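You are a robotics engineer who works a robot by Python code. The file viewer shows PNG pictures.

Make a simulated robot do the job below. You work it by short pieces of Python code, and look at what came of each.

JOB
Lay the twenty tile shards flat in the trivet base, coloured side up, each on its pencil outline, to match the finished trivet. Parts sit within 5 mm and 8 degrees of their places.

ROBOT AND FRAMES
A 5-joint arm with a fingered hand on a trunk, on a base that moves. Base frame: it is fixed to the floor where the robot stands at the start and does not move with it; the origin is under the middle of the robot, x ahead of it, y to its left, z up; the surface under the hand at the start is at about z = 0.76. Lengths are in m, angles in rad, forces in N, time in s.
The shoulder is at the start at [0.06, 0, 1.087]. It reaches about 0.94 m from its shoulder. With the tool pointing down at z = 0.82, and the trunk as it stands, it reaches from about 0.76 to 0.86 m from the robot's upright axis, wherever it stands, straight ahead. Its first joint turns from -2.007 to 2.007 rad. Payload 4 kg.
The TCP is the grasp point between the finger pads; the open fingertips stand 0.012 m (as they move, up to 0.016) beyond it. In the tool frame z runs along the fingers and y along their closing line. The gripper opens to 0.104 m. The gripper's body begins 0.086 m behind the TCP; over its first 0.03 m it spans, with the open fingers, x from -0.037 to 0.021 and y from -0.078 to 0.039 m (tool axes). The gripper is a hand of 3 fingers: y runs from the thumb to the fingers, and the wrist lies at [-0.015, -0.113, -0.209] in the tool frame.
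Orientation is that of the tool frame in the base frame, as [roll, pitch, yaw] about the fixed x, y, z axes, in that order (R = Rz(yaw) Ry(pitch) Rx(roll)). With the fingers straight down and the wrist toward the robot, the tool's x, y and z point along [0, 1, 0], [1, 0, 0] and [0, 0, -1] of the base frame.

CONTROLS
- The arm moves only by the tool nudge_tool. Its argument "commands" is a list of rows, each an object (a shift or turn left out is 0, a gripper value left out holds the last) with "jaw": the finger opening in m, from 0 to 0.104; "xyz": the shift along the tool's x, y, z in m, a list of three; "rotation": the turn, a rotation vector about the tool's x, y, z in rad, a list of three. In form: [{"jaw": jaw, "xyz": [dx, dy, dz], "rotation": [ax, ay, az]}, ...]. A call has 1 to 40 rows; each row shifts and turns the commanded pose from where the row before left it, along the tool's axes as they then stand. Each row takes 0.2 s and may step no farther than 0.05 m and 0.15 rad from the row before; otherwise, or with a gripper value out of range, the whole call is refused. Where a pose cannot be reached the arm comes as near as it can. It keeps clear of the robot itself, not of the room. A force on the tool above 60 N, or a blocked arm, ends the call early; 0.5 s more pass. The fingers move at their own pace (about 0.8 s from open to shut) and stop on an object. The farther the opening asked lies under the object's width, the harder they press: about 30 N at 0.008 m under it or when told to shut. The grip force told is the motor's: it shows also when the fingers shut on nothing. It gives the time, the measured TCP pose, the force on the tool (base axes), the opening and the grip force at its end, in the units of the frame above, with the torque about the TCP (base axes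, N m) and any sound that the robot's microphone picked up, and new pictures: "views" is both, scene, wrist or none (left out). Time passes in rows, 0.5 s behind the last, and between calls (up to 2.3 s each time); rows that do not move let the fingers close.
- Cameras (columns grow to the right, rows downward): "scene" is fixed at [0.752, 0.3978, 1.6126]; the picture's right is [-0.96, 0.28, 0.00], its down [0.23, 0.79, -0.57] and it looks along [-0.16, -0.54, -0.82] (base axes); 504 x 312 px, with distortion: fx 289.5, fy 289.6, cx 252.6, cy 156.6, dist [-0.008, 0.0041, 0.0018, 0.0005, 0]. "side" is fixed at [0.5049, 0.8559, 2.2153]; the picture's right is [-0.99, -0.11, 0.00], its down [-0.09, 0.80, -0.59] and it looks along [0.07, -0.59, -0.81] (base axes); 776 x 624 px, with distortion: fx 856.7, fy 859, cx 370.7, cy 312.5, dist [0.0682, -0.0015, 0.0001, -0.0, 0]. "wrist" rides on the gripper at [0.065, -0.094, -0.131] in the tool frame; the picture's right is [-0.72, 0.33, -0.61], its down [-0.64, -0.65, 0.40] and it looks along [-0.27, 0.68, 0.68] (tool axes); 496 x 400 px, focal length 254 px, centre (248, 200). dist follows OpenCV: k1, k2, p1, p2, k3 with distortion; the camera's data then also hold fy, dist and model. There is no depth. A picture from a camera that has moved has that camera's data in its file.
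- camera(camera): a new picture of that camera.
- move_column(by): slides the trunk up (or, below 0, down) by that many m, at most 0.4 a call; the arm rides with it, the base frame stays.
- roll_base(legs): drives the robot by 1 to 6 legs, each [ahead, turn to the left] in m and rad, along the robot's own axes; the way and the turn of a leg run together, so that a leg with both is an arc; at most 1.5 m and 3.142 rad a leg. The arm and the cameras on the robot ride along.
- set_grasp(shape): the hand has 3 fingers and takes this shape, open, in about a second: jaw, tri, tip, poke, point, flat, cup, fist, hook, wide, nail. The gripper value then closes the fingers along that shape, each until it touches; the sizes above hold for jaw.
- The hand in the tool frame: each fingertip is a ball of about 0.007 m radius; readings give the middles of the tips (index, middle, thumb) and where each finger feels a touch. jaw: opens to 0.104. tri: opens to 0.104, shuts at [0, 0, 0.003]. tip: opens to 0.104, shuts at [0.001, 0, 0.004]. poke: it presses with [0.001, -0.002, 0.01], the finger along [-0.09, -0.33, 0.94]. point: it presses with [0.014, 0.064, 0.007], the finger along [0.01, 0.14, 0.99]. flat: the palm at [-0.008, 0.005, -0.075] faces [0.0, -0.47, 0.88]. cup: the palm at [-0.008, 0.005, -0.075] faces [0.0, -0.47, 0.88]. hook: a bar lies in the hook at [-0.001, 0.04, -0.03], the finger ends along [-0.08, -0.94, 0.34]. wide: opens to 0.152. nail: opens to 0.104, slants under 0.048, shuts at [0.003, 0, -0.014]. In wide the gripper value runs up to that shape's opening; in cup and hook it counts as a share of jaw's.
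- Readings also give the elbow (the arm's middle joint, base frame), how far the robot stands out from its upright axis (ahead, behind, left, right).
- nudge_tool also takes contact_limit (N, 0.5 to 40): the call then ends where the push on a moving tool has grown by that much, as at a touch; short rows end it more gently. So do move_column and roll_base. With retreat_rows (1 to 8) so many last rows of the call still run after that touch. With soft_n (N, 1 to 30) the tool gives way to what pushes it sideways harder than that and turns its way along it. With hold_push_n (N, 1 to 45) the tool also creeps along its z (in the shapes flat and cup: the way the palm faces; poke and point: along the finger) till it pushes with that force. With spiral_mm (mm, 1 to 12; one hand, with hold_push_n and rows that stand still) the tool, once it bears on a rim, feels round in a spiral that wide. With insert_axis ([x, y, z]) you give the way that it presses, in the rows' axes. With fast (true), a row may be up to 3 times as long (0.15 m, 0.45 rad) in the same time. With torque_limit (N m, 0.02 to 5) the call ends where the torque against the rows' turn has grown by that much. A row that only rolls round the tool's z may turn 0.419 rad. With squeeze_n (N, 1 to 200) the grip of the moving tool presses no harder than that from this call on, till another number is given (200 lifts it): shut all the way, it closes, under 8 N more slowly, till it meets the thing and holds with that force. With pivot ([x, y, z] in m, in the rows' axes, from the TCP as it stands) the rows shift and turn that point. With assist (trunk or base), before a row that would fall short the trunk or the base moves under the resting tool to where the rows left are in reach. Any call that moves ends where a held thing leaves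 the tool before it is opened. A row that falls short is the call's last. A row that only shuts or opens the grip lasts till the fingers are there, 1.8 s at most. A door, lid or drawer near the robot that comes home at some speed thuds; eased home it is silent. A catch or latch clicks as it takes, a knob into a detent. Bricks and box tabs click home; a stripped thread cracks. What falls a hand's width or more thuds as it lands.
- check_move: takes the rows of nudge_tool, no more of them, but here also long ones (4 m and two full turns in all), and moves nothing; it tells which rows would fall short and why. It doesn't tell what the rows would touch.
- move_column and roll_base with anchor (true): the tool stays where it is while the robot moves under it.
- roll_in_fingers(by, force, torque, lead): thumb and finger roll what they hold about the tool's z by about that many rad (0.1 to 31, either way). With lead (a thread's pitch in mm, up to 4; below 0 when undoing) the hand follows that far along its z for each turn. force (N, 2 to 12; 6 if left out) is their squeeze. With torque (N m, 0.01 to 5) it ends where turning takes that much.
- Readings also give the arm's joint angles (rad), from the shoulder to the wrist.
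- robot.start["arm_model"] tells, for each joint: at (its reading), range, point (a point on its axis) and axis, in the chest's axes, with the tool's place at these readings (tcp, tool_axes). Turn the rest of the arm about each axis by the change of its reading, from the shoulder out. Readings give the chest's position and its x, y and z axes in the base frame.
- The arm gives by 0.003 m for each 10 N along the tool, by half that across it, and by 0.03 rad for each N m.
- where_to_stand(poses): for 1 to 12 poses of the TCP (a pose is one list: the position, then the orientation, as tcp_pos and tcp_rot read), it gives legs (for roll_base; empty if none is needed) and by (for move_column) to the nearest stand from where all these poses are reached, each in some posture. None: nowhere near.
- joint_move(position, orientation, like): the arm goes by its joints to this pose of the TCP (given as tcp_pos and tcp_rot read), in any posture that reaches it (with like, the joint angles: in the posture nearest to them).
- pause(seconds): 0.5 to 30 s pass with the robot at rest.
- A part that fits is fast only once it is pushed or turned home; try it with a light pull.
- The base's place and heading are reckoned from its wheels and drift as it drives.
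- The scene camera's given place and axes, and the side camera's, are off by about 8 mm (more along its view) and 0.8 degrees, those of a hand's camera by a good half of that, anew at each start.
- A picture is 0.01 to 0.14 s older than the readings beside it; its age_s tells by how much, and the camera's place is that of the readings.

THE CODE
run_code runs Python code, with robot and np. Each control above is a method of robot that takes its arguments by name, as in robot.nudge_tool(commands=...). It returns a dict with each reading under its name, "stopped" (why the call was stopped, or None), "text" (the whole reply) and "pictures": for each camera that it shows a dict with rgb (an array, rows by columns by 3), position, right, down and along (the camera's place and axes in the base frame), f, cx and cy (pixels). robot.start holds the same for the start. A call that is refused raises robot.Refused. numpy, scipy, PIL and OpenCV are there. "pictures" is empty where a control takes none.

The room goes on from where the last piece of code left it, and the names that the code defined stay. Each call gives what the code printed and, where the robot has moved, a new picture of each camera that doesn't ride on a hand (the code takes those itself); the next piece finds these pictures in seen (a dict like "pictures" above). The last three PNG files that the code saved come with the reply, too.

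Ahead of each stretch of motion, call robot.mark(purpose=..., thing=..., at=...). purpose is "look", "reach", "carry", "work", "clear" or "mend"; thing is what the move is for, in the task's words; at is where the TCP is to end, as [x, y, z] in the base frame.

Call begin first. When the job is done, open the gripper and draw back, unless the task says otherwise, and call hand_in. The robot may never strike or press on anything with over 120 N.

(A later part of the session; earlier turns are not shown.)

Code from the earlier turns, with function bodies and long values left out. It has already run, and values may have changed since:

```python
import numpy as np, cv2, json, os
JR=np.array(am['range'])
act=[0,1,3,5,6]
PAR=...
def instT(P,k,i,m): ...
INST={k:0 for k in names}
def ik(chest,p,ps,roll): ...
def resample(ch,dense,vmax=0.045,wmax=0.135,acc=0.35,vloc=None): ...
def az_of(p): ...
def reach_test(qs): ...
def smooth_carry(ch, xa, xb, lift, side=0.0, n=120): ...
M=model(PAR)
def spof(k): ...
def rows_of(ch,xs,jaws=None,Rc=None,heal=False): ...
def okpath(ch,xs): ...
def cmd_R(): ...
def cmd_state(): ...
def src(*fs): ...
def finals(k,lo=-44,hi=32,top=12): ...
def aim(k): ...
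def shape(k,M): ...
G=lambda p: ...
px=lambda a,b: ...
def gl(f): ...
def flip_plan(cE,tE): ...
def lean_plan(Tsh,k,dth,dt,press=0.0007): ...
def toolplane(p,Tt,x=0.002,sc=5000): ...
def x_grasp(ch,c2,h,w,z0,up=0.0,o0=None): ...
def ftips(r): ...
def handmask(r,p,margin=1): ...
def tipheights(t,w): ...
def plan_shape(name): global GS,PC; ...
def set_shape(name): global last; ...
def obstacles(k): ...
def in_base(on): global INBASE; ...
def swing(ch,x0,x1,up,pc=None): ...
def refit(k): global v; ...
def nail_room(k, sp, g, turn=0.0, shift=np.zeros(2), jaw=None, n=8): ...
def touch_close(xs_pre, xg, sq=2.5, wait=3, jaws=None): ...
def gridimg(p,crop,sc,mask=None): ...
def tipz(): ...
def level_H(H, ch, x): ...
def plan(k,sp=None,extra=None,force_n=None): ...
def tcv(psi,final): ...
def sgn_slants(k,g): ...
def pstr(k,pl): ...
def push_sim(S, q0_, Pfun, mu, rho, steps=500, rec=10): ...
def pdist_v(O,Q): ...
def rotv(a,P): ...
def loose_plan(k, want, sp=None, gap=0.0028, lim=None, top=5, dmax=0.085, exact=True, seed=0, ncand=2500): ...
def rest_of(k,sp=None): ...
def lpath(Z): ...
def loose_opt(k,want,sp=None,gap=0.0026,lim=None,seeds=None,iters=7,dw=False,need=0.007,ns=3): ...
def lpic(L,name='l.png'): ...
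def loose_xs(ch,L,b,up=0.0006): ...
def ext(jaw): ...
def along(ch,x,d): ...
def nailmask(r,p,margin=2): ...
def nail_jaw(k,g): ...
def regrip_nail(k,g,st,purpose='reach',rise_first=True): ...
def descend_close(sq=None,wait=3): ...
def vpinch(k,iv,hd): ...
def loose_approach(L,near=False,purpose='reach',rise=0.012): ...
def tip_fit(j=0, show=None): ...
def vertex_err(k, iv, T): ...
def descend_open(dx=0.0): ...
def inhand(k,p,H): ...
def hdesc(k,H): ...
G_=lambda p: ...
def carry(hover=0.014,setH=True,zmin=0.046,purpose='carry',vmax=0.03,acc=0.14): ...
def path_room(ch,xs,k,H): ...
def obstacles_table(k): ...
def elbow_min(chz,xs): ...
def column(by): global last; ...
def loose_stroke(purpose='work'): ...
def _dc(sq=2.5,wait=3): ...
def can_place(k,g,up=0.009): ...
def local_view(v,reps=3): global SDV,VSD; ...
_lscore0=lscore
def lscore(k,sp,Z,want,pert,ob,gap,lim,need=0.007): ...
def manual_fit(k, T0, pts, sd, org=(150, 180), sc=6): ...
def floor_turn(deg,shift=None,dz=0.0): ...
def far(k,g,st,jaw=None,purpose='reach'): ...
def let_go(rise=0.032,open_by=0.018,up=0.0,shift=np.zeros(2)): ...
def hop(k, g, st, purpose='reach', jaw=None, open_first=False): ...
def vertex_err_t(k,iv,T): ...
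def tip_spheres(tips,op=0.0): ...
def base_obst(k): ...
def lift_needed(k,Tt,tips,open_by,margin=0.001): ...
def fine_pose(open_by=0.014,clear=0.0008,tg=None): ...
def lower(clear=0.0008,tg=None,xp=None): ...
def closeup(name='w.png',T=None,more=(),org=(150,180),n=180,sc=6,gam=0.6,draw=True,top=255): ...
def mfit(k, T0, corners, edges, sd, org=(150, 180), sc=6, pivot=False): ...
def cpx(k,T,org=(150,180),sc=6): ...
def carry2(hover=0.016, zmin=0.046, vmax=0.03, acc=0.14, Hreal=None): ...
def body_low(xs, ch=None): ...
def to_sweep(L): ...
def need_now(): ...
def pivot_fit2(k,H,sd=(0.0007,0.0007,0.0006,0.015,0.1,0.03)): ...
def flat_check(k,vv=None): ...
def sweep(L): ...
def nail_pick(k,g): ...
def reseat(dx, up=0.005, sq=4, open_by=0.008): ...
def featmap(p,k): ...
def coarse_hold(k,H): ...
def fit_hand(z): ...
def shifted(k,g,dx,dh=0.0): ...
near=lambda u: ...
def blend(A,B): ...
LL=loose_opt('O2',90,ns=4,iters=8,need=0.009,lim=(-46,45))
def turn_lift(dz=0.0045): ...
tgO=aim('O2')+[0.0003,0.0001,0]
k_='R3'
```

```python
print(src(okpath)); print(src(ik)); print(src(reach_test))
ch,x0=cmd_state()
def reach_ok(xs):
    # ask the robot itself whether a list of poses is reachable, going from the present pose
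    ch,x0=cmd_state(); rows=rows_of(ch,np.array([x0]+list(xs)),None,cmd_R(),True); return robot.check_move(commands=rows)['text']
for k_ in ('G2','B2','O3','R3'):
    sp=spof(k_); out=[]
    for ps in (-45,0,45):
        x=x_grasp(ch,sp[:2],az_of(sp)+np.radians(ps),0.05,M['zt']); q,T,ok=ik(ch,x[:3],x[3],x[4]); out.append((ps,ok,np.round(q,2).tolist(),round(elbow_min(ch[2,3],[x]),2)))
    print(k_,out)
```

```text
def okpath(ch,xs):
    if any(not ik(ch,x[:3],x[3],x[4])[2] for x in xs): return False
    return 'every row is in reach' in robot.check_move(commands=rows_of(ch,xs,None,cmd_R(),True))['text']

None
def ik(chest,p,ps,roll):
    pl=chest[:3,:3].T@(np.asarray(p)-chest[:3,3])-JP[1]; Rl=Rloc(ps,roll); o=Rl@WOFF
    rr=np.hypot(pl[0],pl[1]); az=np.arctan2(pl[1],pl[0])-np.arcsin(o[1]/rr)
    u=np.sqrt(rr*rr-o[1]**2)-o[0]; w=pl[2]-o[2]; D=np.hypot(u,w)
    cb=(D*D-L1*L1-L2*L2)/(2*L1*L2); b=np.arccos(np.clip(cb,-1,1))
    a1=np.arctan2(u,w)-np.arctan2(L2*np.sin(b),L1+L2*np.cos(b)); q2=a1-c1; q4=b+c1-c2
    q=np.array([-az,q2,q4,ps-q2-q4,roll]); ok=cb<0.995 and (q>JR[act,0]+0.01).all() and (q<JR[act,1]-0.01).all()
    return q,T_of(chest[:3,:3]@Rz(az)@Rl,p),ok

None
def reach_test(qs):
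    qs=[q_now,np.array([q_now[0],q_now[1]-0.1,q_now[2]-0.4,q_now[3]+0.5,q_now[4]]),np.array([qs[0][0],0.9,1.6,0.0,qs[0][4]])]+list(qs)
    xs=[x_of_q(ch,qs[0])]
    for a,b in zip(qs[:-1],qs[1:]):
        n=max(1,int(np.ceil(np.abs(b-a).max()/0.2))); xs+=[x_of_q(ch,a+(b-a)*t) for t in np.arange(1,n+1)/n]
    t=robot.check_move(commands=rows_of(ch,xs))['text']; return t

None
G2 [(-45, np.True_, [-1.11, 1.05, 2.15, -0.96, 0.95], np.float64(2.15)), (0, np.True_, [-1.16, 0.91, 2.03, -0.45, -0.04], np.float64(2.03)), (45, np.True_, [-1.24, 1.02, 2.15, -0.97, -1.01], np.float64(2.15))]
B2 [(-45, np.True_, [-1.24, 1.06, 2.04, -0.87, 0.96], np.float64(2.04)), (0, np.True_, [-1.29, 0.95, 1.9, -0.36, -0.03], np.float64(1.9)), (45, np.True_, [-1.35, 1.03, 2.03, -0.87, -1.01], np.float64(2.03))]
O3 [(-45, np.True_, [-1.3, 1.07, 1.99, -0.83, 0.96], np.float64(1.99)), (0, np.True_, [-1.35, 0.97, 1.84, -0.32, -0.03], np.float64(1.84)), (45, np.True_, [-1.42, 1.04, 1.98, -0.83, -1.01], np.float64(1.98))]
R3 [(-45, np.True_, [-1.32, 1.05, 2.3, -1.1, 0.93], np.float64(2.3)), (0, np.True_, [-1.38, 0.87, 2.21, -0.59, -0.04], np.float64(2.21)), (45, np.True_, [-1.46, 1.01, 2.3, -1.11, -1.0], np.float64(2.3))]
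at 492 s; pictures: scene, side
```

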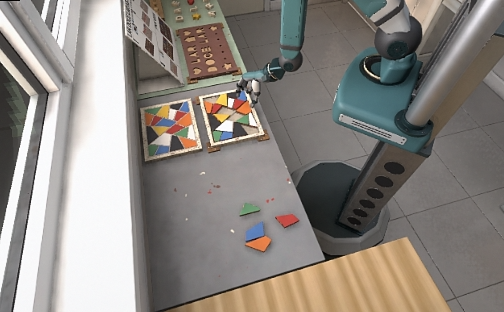

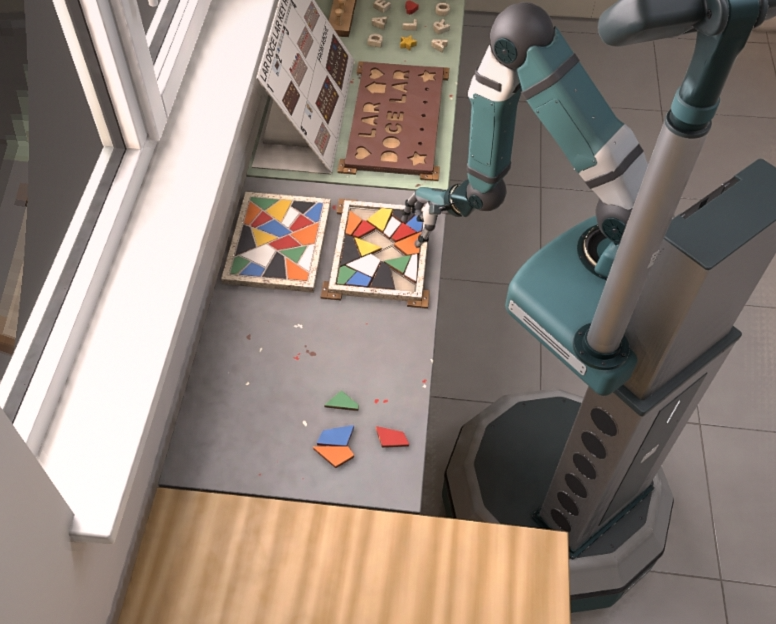

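```python
print(JR[act])
def test_at(c2):
    ch,x0=cmd_state(); out=[]
    for ps in (45,-45):
        xa=x_grasp(ch,c2,az_of(c2)+np.radians(ps),0.05,M['zt'])
        xs=resample(ch,smooth_carry(ch,x0,xa,0.02,0),vmax=0.048,acc=0.6)
        sw=[x_grasp(ch,c2,az_of(c2)+np.radians(p_),0.05,M['zt']) for p_ in np.linspace(ps,-ps,10)[1:]]
        rows=rows_of(ch,np.r_[xs,sw],None,cmd_R(),True); out.append((len(xs),robot.check_move(commands=rows)['text'][:300]))
    return out
for k_ in ('G2','B2','O3','R3'):
    print(k_,test_at(spof(k_)[:2]))
```

```text
[[-1.95477  1.95477]
 [-0.31416  2.70526]
 [ 0.03491  2.56563]
 [-2.00713  2.00713]
 [-3.00197  3.00197]]
G2 [(22, 'every row is in reach\nfingertips at the last pose, as now bent (base frame): [[0.688, 0.008, 0.769], [0.635, -0.014, 0.803], [0.616, 0.035, 0.77]]'), (12, 'every row is in reach\nfingertips at the last pose, as now bent (base frame): [[0.667, 0.057, 0.769], [0.625, 0.029, 0.812], [0.638, -0.014, 0.77]]')]
B2 [(23, 'every row is in reach\nfingertips at the last pose, as now bent (base frame): [[0.693, 0.086, 0.769], [0.643, 0.058, 0.802], [0.618, 0.105, 0.77]]'), (14, 'every row is in reach\nfingertips at the last pose, as now bent (base frame): [[0.666, 0.133, 0.769], [0.628, 0.1, 0.812], [0.646, 0.058, 0.77]]')]
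O3 [(23, 'every row is in reach\nfingertips at the last pose, as now bent (base frame): [[0.689, 0.127, 0.769], [0.641, 0.096, 0.802], [0.614, 0.141, 0.77]]'), (14, 'every row is in reach\nfingertips at the last pose, as now bent (base frame): [[0.659, 0.171, 0.769], [0.623, 0.136, 0.812], [0.644, 0.096, 0.77]]')]
R3 [(23, 'would fall short: row 4, 5, 6, 7, 8, 9, 10, 11, 12, 13, 14, 15, 16, 17, 18, 19, 20, 21, 22, 23, 24, 25, 26, 27, 28, 29, 30, 31 (row 4: joint 3 at its end (1 is at the shoulder); short by 0.006 m and 0.035 rad; another posture of the arm reaches the last pose; with assist the robot looks for a place '), (13, 'would fall short: row 3, 4, 5, 6, 7, 8, 9, 10, 11, 12, 13, 14, 15, 16, 17, 18, 19, 20, 21 (row 3: joint 3 at its end (1 is at the shoulder); short by 0.036 m and 0.07 rad; another posture of the arm reaches the last pose; with assist the robot looks for a place from which the rows are in reach)\nfing')]
at 492 s; pictures: scene, side
```

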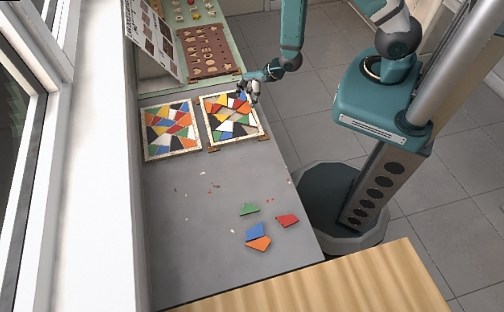

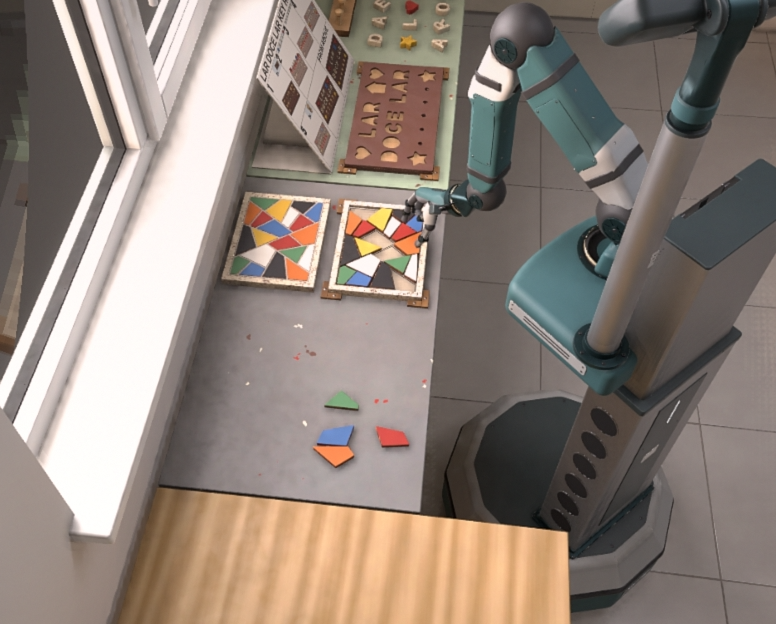

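```python
def test_at(c2,side=0.0):
    ch,x0=cmd_state(); out=[]
    for ps in (45,-45):
        xa=x_grasp(ch,c2,az_of(c2)+np.radians(ps),0.05,M['zt'])
        xs=resample(ch,smooth_carry(ch,x0,xa,0.02,side),vmax=0.048,acc=0.6)
        sw=[x_grasp(ch,c2,az_of(c2)+np.radians(p_),0.05,M['zt']) for p_ in np.linspace(ps,-ps,10)[1:]]
        rows=rows_of(ch,np.r_[xs,sw],None,cmd_R(),True); out.append((len(xs),robot.check_move(commands=rows)['text'][:260]))
    return out
for s_ in (0.03,0.06,0.1): print(s_,test_at(spof('R3')[:2],s_))
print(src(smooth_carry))
```

```text
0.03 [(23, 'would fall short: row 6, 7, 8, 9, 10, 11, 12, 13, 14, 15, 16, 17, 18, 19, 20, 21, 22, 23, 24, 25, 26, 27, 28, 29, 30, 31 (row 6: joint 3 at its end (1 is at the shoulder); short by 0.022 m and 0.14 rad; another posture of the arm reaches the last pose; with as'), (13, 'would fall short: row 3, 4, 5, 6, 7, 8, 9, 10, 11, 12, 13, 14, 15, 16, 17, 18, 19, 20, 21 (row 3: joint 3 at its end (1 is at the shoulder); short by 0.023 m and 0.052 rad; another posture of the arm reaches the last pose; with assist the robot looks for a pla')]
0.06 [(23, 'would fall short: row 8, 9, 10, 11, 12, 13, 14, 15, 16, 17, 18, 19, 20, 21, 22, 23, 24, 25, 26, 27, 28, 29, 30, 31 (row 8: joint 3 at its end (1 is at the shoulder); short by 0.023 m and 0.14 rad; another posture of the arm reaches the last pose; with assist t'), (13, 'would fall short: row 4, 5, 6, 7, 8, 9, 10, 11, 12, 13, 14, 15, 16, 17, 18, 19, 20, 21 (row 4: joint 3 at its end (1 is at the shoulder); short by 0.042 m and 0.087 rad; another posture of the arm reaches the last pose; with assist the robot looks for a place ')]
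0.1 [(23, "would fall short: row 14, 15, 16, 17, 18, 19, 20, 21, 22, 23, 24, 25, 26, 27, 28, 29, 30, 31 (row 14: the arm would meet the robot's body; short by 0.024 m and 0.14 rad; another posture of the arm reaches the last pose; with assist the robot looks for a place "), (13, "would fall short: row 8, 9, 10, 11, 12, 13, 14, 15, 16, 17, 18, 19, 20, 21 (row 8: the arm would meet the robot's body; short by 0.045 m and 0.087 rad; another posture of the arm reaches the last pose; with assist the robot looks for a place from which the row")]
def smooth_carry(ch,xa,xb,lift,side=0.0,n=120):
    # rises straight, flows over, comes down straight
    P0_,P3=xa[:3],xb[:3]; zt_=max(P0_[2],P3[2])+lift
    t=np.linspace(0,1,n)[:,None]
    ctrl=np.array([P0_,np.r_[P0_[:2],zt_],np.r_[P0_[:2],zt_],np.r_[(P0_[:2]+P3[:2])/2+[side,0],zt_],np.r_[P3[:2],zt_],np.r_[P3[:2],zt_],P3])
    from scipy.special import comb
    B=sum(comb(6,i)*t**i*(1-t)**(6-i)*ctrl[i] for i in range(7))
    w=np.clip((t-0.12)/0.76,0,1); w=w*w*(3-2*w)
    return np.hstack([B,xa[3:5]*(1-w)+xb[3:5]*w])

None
at 492 s; pictures: scene, side
```

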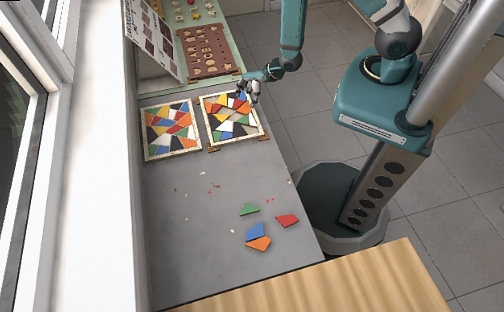

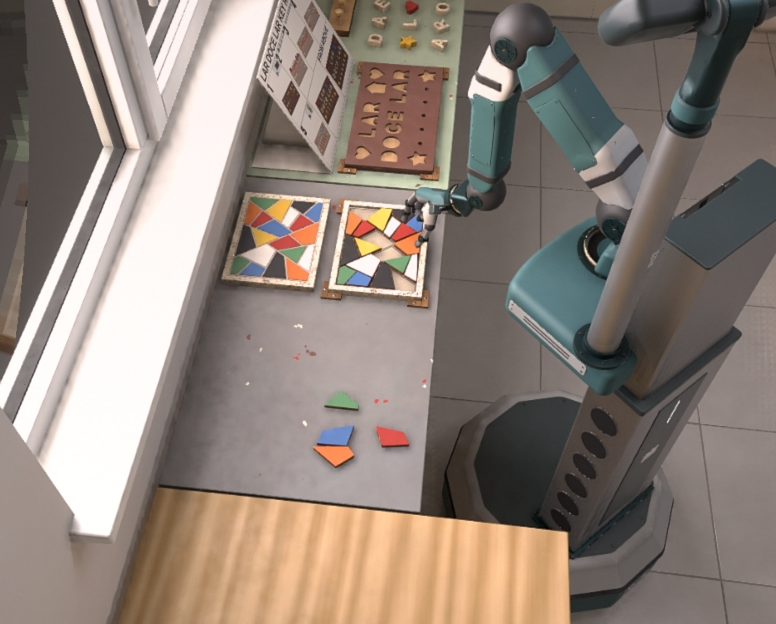

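```python
print(test_at(np.array([0.632,0.015]),0.06)); print(test_at(np.array([0.632,0.09]),0.06))
plan_shape('tip'); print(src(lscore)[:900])
LGOAL=lambda E: 150*np.maximum(0,0.650-E[...,0])+100*np.maximum(0,E[...,1]-0.015)
LL=loose_opt('G2',-80,ns=3,iters=7,need=0.009,lim=(-46,45)); LGOAL=None; lpic(LL)
ch,x0=cmd_state(); print(body_low(loose_xs(ch,LL,np.zeros(5))),LL['end'])
```

```text
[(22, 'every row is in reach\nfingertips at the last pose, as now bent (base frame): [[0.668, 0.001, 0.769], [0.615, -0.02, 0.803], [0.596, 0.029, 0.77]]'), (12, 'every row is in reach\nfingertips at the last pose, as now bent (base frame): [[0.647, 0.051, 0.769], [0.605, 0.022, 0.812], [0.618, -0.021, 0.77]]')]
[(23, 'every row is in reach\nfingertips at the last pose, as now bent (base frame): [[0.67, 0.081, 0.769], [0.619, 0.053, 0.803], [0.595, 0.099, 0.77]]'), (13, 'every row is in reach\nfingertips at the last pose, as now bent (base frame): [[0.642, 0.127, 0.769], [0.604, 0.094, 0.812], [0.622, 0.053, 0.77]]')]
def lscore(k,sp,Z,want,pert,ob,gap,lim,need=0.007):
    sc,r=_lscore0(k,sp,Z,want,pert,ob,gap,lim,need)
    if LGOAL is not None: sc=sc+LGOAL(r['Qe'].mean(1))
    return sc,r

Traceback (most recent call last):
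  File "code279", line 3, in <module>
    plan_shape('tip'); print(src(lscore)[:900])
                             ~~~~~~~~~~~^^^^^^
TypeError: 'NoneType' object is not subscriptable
at 492 s; pictures: scene, side
```

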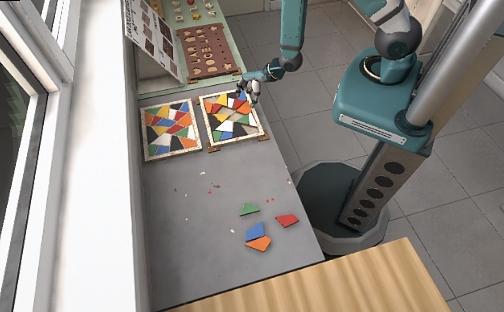

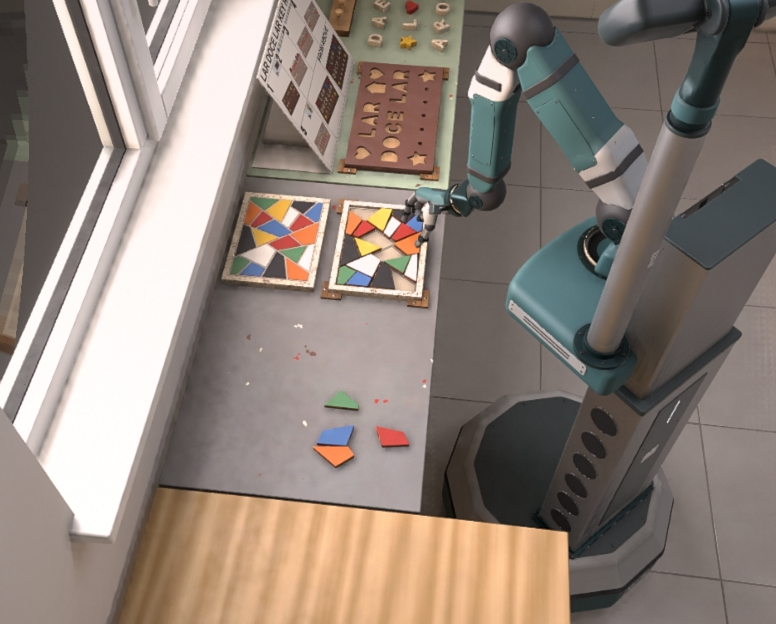

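```python
LGOAL=lambda E: 150*np.maximum(0,0.650-E[...,0])+100*np.maximum(0,E[...,1]-0.015)
LL=loose_opt('G2',-80,ns=3,iters=7,need=0.009,lim=(-46,45)); LGOAL=None; lpic(LL)
ch,x0=cmd_state(); print(body_low(loose_xs(ch,LL,np.zeros(5))),LL['end'])
```

```text
sc 14.0 psi0 24 hand turn -70 w 39 -> got -67 (-68..-65) shift [32. -8.] room 25.0 corner 9.7
  sc 14.2 psi0 23 hand turn -69 w 38 -> got -66 (-68..-65) shift [ 24. -14.] room 28.0 corner 11.7
  sc 14.2 psi0 23 hand turn -69 w 38 -> got -66 (-68..-65) shift [ 25. -14.] room 28.1 corner 11.7
BEST sc 8.0 psi 38>-41 w 36+0 push [-6. -4.] -> got -80 sd 1.1 (-82..-77) shift [ 29. -41.] room 24.9 corner 7.2 gap 3.2
(np.float64(16.2), array([ 0.678, -0.06 ,  0.794])) [ 0.68108931 -0.0200236   1.64723787]
at 492 s; pictures: l.png
```

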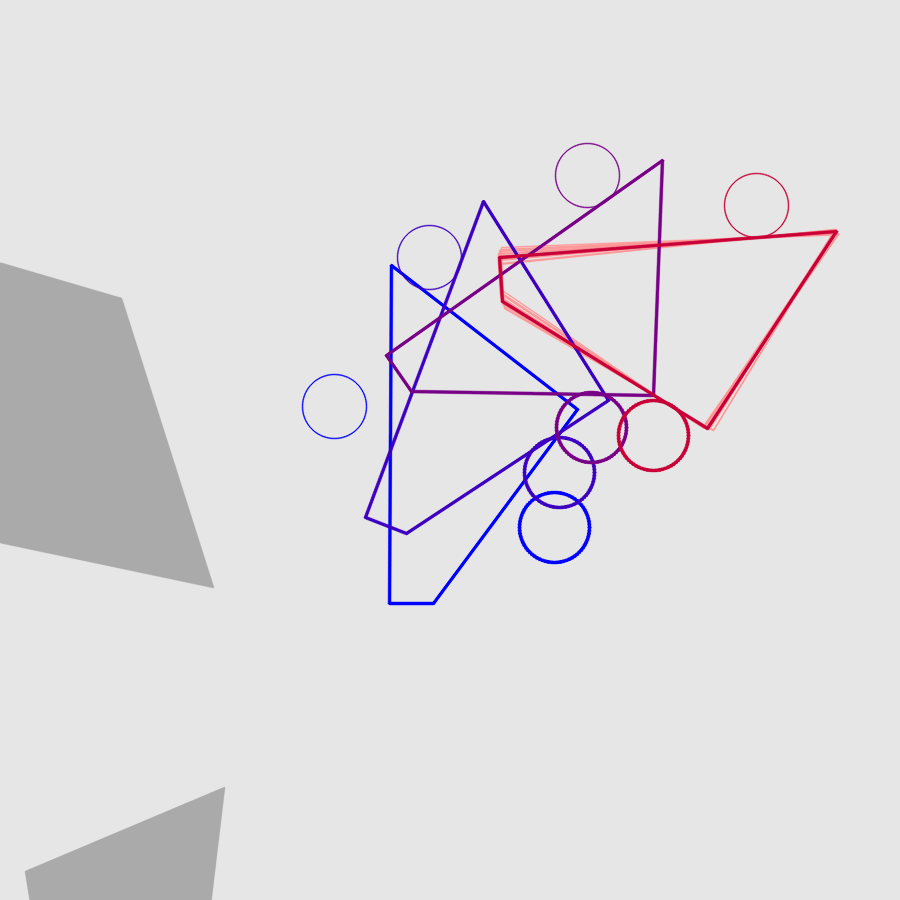

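```python
to_sweep(LL)
closeup(top=255,gam=0.8)
```

```text
n20 4.5s cmdoff [-0. -0.  0.] err [ 0.6  1.4 -0.5 -0.  -0.5] F [-0.4, 0.4, 0.5] w 37.5 grip 0.1
n12 mad 0.19 corr [ 1.7  0.8 -0.8  2.7 -0.8 -0.6] sd 0.25 cmd-seen [-0.3  2.   0.5 -0.6  7.3] shard moved [ 0.3 -0.3 -0.2] [array([-0.1, -0.1]), array([-0.1, -0.1]), array([-0.6, -0.4]), array([-0.,  0.])]
at 497 s; pictures: scene, side, w.png
```

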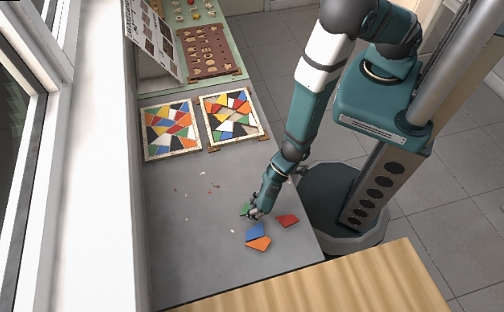

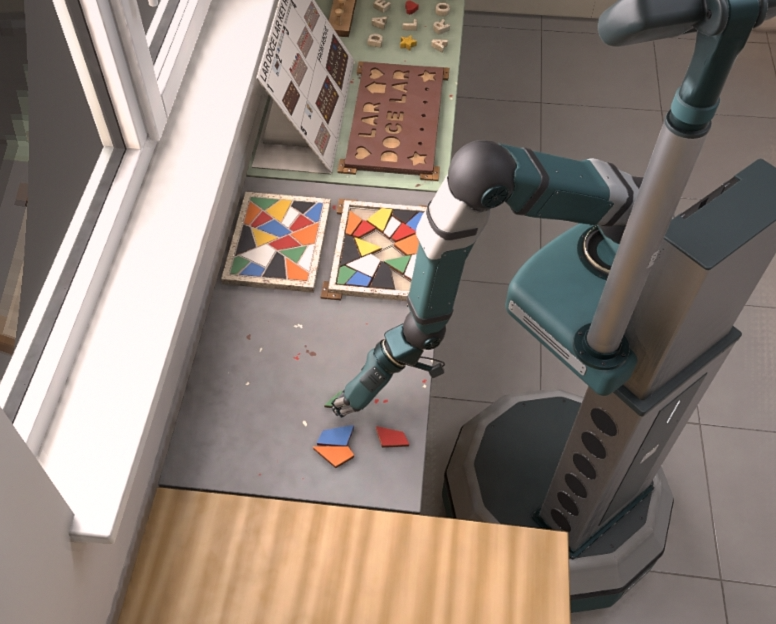

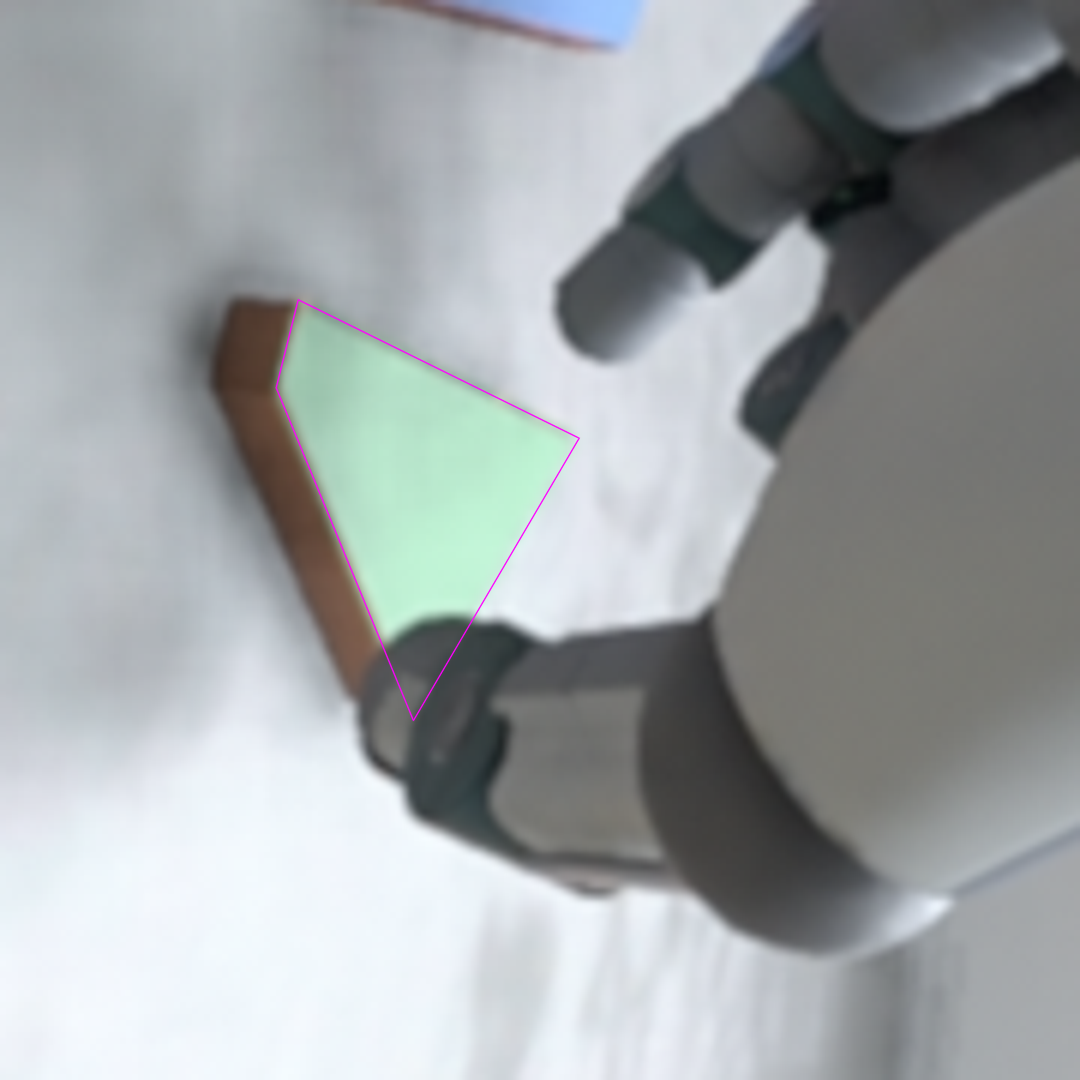

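```python
loose_stroke()
closeup(top=255,gam=0.8)
```

```text
n20 4.3s cmdoff [-0.  0. -0.] err [-1.1 -0.9 -0.7  0.6 -0.4] F [0.0, 1.1, 1.0] w 37.8 grip 0.1
n13 mad 0.17 corr [ 0.5  1.1 -0.3  2.8 -0.3  2.7] sd 0.49 balls [8.2 9.8] cmd-seen [ 0.2 -0.1  1.   4.5 -2.1]
expect xy [681.4 -20.3] top 8.0 yaw 94.4 tilt(0.0,0.0)
found  xy [678.6 -21.5] top 8.0 yaw 102.3 tilt(0.0,0.0) [array([ 0.1, -0.1]), array([-0.2,  0.1]), array([-0.1, -0. ]), array([-0.2,  0.3])]
rest -53.6
at 501 s; pictures: scene, side, w.png
```

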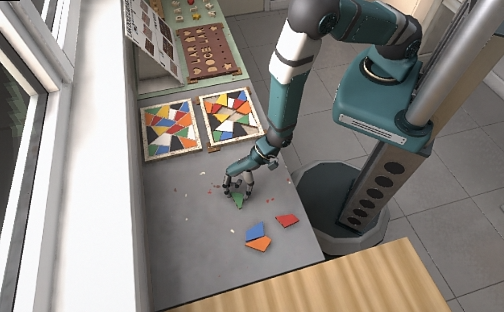

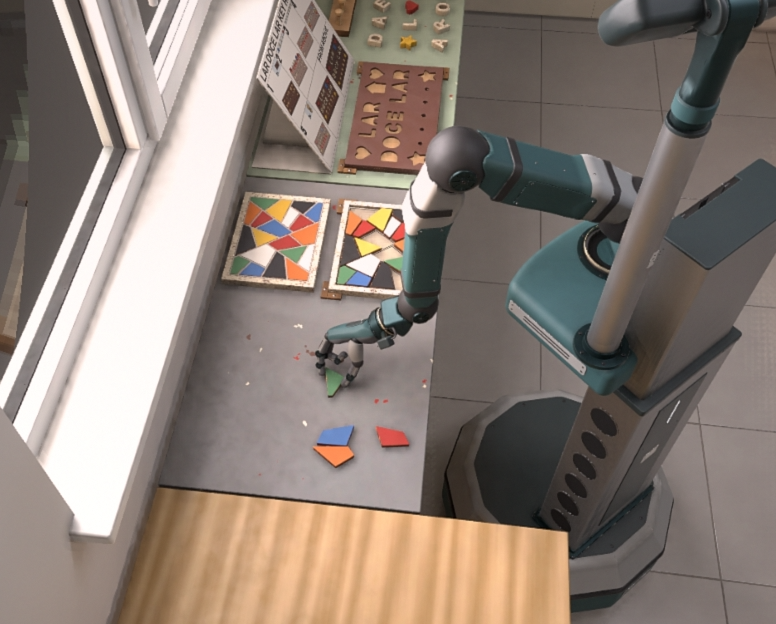

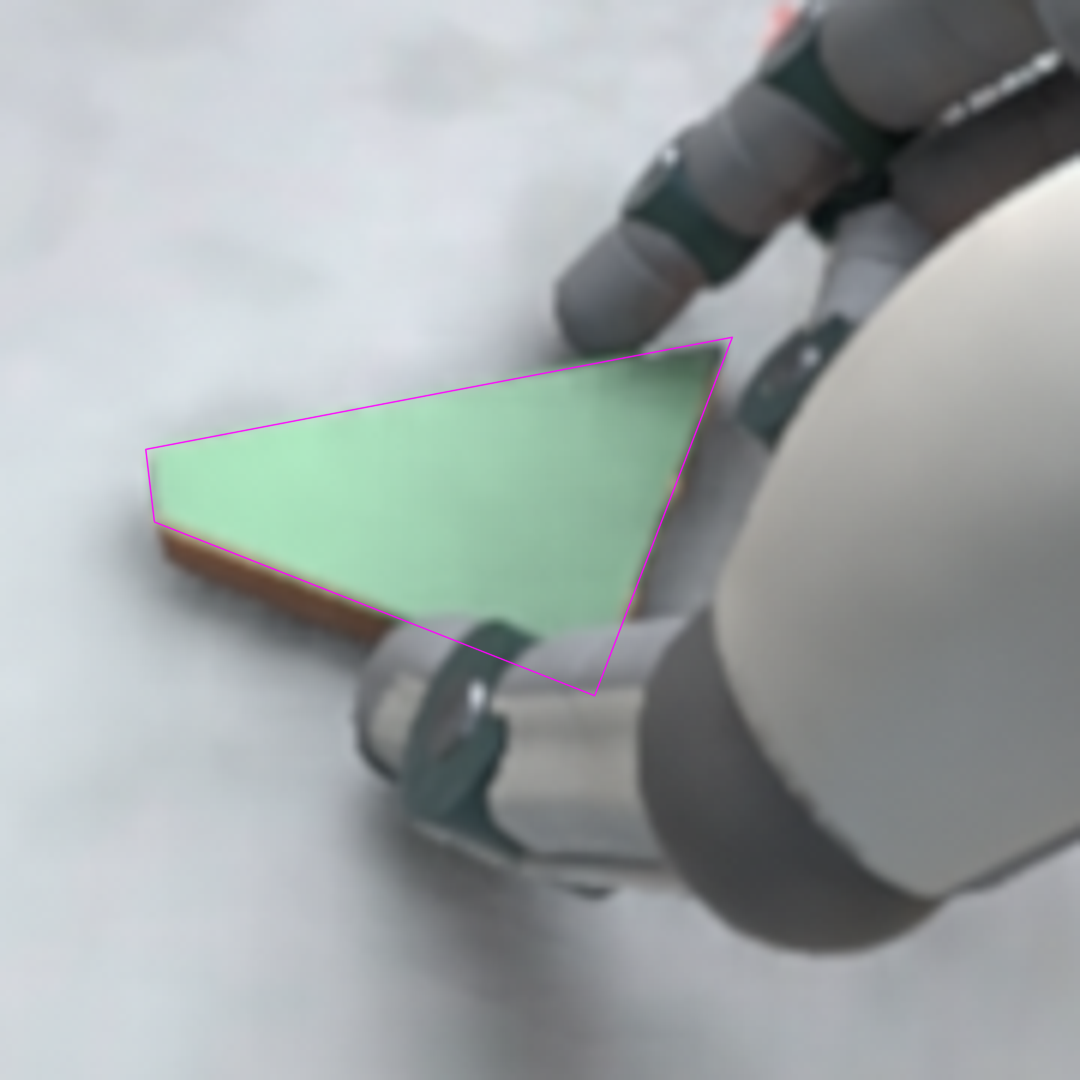

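```python
LGOAL=lambda E: 150*np.maximum(0,0.650-E[...,0])+150*np.maximum(0,E[...,0]-0.70)+100*np.maximum(0,E[...,1]-0.0)
LL=loose_opt('G2',-57,ns=4,iters=7,need=0.009,lim=(-30,45)); LGOAL=None; lpic(LL)
ch,x0=cmd_state(); print(body_low(loose_xs(ch,LL,np.zeros(5))),LL['end'])
```

```text
no candidates
Traceback (most recent call last):
  File "code283", line 3, in <module>
    LL=loose_opt('G2',-57,ns=4,iters=7,need=0.009,lim=(-30,45)); LGOAL=None; lpic(LL)
  File "code115", line 28, in loose_opt
    z=best[1]; pert=np.c_[rng.uniform(-1,1,(40,2))*0.0013,rng.uniform(-1,1,40)*0.02,rng.uniform(0.15,0.7,40),rng.uniform(0.78,1.15,40)]; sc,r=lscore(k,sp,z[None],want,pert,ob,gap,lim,need); got=r['got'][0]
                                                                                                                                                          ~^^^^^^
TypeError: 'NoneType' object is not subscriptable
at 501 s; pictures: none, as the robot has not moved
```

```python
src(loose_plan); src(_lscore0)
LGOAL=lambda E: 150*np.maximum(0,0.650-E[...,0])+150*np.maximum(0,E[...,0]-0.70)+100*np.maximum(0,E[...,1]-0.0)
LL=loose_opt('G2',-57,ns=4,iters=7,need=0.009,lim=(-46,45)); LGOAL=None; lpic(LL)
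ch,x0=cmd_state(); print(body_low(loose_xs(ch,LL,np.zeros(5))),LL['end'])
```

```text
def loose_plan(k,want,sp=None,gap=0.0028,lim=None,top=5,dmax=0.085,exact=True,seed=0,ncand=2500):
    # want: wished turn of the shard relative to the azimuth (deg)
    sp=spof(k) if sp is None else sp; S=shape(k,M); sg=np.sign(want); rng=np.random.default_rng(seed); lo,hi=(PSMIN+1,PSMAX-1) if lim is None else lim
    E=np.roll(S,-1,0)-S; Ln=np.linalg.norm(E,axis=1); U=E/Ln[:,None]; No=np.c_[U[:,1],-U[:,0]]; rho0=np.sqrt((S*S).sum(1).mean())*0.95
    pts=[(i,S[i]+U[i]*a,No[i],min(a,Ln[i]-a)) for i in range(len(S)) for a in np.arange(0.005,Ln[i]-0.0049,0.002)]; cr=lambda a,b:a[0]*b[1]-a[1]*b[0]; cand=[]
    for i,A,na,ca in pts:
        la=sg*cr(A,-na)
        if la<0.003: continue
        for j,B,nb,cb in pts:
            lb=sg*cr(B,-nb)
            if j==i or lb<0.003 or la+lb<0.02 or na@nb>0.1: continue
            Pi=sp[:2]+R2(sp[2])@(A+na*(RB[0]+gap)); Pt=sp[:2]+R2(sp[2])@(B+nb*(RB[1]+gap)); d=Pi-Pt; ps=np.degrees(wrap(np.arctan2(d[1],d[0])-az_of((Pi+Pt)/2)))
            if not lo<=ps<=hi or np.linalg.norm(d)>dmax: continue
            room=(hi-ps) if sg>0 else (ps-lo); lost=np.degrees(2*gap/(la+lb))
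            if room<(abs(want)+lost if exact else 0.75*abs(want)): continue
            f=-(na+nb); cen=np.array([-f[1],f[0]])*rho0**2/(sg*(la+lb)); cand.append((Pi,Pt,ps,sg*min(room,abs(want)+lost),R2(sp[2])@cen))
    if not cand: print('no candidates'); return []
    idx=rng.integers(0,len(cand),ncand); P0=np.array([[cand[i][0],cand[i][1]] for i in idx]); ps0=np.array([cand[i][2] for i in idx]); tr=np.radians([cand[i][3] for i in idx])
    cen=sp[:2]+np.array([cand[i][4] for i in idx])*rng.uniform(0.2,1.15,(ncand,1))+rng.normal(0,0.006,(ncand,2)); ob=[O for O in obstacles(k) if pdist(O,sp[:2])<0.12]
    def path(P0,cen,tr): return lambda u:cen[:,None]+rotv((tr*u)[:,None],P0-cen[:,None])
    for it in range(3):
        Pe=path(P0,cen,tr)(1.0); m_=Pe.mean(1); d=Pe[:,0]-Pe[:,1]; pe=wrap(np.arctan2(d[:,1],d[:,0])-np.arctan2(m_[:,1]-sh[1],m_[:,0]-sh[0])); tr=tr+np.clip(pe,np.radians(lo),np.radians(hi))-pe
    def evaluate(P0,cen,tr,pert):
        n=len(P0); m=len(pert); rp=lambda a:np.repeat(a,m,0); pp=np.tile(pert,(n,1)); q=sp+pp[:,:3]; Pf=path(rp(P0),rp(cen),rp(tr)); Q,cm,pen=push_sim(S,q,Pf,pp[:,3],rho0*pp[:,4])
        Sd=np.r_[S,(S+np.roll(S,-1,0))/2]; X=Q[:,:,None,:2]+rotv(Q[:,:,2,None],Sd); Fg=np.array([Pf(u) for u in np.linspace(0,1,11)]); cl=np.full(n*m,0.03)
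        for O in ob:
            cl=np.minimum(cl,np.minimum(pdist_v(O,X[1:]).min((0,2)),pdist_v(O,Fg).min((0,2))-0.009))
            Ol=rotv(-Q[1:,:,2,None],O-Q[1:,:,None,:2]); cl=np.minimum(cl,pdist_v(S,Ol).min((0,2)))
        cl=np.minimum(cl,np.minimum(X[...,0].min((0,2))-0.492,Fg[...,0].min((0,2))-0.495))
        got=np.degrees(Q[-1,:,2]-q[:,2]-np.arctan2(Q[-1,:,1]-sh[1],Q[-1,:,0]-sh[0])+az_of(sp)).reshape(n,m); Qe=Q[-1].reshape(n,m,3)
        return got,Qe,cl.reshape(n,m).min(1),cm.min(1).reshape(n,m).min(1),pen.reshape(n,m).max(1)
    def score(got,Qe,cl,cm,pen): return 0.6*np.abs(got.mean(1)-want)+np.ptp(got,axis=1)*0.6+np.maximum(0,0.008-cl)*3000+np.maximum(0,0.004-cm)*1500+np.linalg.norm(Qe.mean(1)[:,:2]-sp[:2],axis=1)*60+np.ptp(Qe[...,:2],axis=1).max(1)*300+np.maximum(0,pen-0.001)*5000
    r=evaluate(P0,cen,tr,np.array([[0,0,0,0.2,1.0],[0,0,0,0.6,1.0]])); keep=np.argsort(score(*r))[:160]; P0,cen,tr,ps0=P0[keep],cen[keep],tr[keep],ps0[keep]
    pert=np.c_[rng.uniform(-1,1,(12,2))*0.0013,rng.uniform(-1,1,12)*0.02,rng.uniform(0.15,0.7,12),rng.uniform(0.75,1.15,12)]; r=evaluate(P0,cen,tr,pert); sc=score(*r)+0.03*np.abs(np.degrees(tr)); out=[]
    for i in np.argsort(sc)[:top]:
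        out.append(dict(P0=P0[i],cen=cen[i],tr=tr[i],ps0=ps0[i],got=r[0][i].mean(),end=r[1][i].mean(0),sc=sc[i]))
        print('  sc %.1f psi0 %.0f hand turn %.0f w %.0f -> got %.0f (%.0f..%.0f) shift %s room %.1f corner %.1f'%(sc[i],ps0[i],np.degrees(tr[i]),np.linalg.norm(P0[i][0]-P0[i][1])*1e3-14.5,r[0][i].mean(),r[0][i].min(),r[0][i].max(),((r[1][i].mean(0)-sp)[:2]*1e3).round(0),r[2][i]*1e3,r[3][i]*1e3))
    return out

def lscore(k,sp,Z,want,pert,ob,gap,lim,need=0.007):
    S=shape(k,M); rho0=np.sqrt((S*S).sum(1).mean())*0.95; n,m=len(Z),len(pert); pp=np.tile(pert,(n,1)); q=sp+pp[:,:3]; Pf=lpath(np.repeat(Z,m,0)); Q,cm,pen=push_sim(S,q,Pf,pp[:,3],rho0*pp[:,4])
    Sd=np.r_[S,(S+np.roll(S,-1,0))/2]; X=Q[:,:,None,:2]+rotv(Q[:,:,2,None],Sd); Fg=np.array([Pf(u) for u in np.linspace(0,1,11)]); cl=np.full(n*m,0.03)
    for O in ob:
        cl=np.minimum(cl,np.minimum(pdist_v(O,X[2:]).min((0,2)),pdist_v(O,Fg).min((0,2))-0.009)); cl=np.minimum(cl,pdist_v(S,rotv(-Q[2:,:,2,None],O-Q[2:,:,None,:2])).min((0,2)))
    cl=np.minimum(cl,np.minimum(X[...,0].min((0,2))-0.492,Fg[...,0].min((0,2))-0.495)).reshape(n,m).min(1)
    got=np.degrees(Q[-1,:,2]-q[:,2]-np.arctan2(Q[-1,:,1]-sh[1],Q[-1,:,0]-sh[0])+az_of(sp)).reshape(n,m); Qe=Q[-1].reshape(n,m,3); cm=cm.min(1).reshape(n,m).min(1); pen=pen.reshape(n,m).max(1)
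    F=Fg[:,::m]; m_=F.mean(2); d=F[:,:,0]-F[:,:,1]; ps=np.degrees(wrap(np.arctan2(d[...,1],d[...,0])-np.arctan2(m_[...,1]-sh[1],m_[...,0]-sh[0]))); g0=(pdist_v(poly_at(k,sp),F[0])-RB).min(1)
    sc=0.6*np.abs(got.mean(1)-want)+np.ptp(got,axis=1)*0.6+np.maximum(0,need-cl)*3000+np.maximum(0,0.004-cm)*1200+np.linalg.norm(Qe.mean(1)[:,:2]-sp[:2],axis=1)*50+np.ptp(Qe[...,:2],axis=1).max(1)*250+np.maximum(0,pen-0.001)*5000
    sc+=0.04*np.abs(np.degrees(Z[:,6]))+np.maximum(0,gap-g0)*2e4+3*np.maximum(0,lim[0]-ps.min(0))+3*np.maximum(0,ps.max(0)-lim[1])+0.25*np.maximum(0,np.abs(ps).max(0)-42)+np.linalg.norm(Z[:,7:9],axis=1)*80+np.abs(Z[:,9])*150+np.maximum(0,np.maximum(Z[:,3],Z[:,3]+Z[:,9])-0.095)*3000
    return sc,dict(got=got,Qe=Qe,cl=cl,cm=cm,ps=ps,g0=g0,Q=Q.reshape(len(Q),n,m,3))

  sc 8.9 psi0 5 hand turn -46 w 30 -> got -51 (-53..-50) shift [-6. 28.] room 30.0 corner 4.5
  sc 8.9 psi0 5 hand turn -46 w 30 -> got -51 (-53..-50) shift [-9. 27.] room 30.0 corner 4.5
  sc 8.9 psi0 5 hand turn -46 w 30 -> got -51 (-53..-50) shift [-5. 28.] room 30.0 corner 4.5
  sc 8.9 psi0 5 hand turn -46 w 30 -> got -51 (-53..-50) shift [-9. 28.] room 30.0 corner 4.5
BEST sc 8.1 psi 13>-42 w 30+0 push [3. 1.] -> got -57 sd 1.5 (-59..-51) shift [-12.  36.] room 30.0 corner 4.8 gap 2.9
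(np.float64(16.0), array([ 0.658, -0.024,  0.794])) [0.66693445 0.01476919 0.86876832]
at 501 s; pictures: l.png
```

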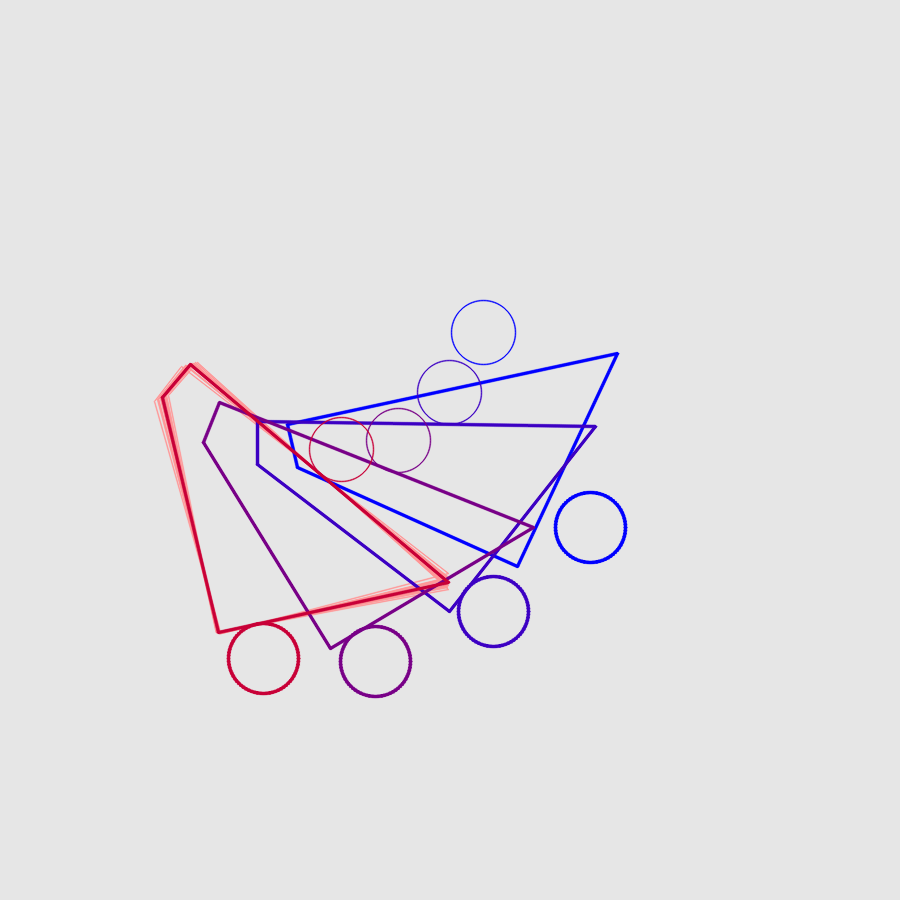

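```python
loose_approach(LL,near=True)
closeup(top=255,gam=0.8)
```

```text
n12 3.1s cmdoff [-0. -0.  0.] err [ 1.5  0.1 -0.   1.7  1.3] F [-0.3, 0.0, -0.4] w 29.6 grip 0.0
n9 mad 0.13 corr [ 0.   1.2 -0.3  4.1 -1.2  1.1] sd 0.46 cmd-seen [ 0.1  1.2  0.9 -2.3  3.9] shard moved [0.2 0.2 0.4] [array([0.1, 0.1]), array([-0.1, -0.4]), array([-0.2,  0.1]), array([-1. , -0.5])]
at 504 s; pictures: scene, side, w.png
```

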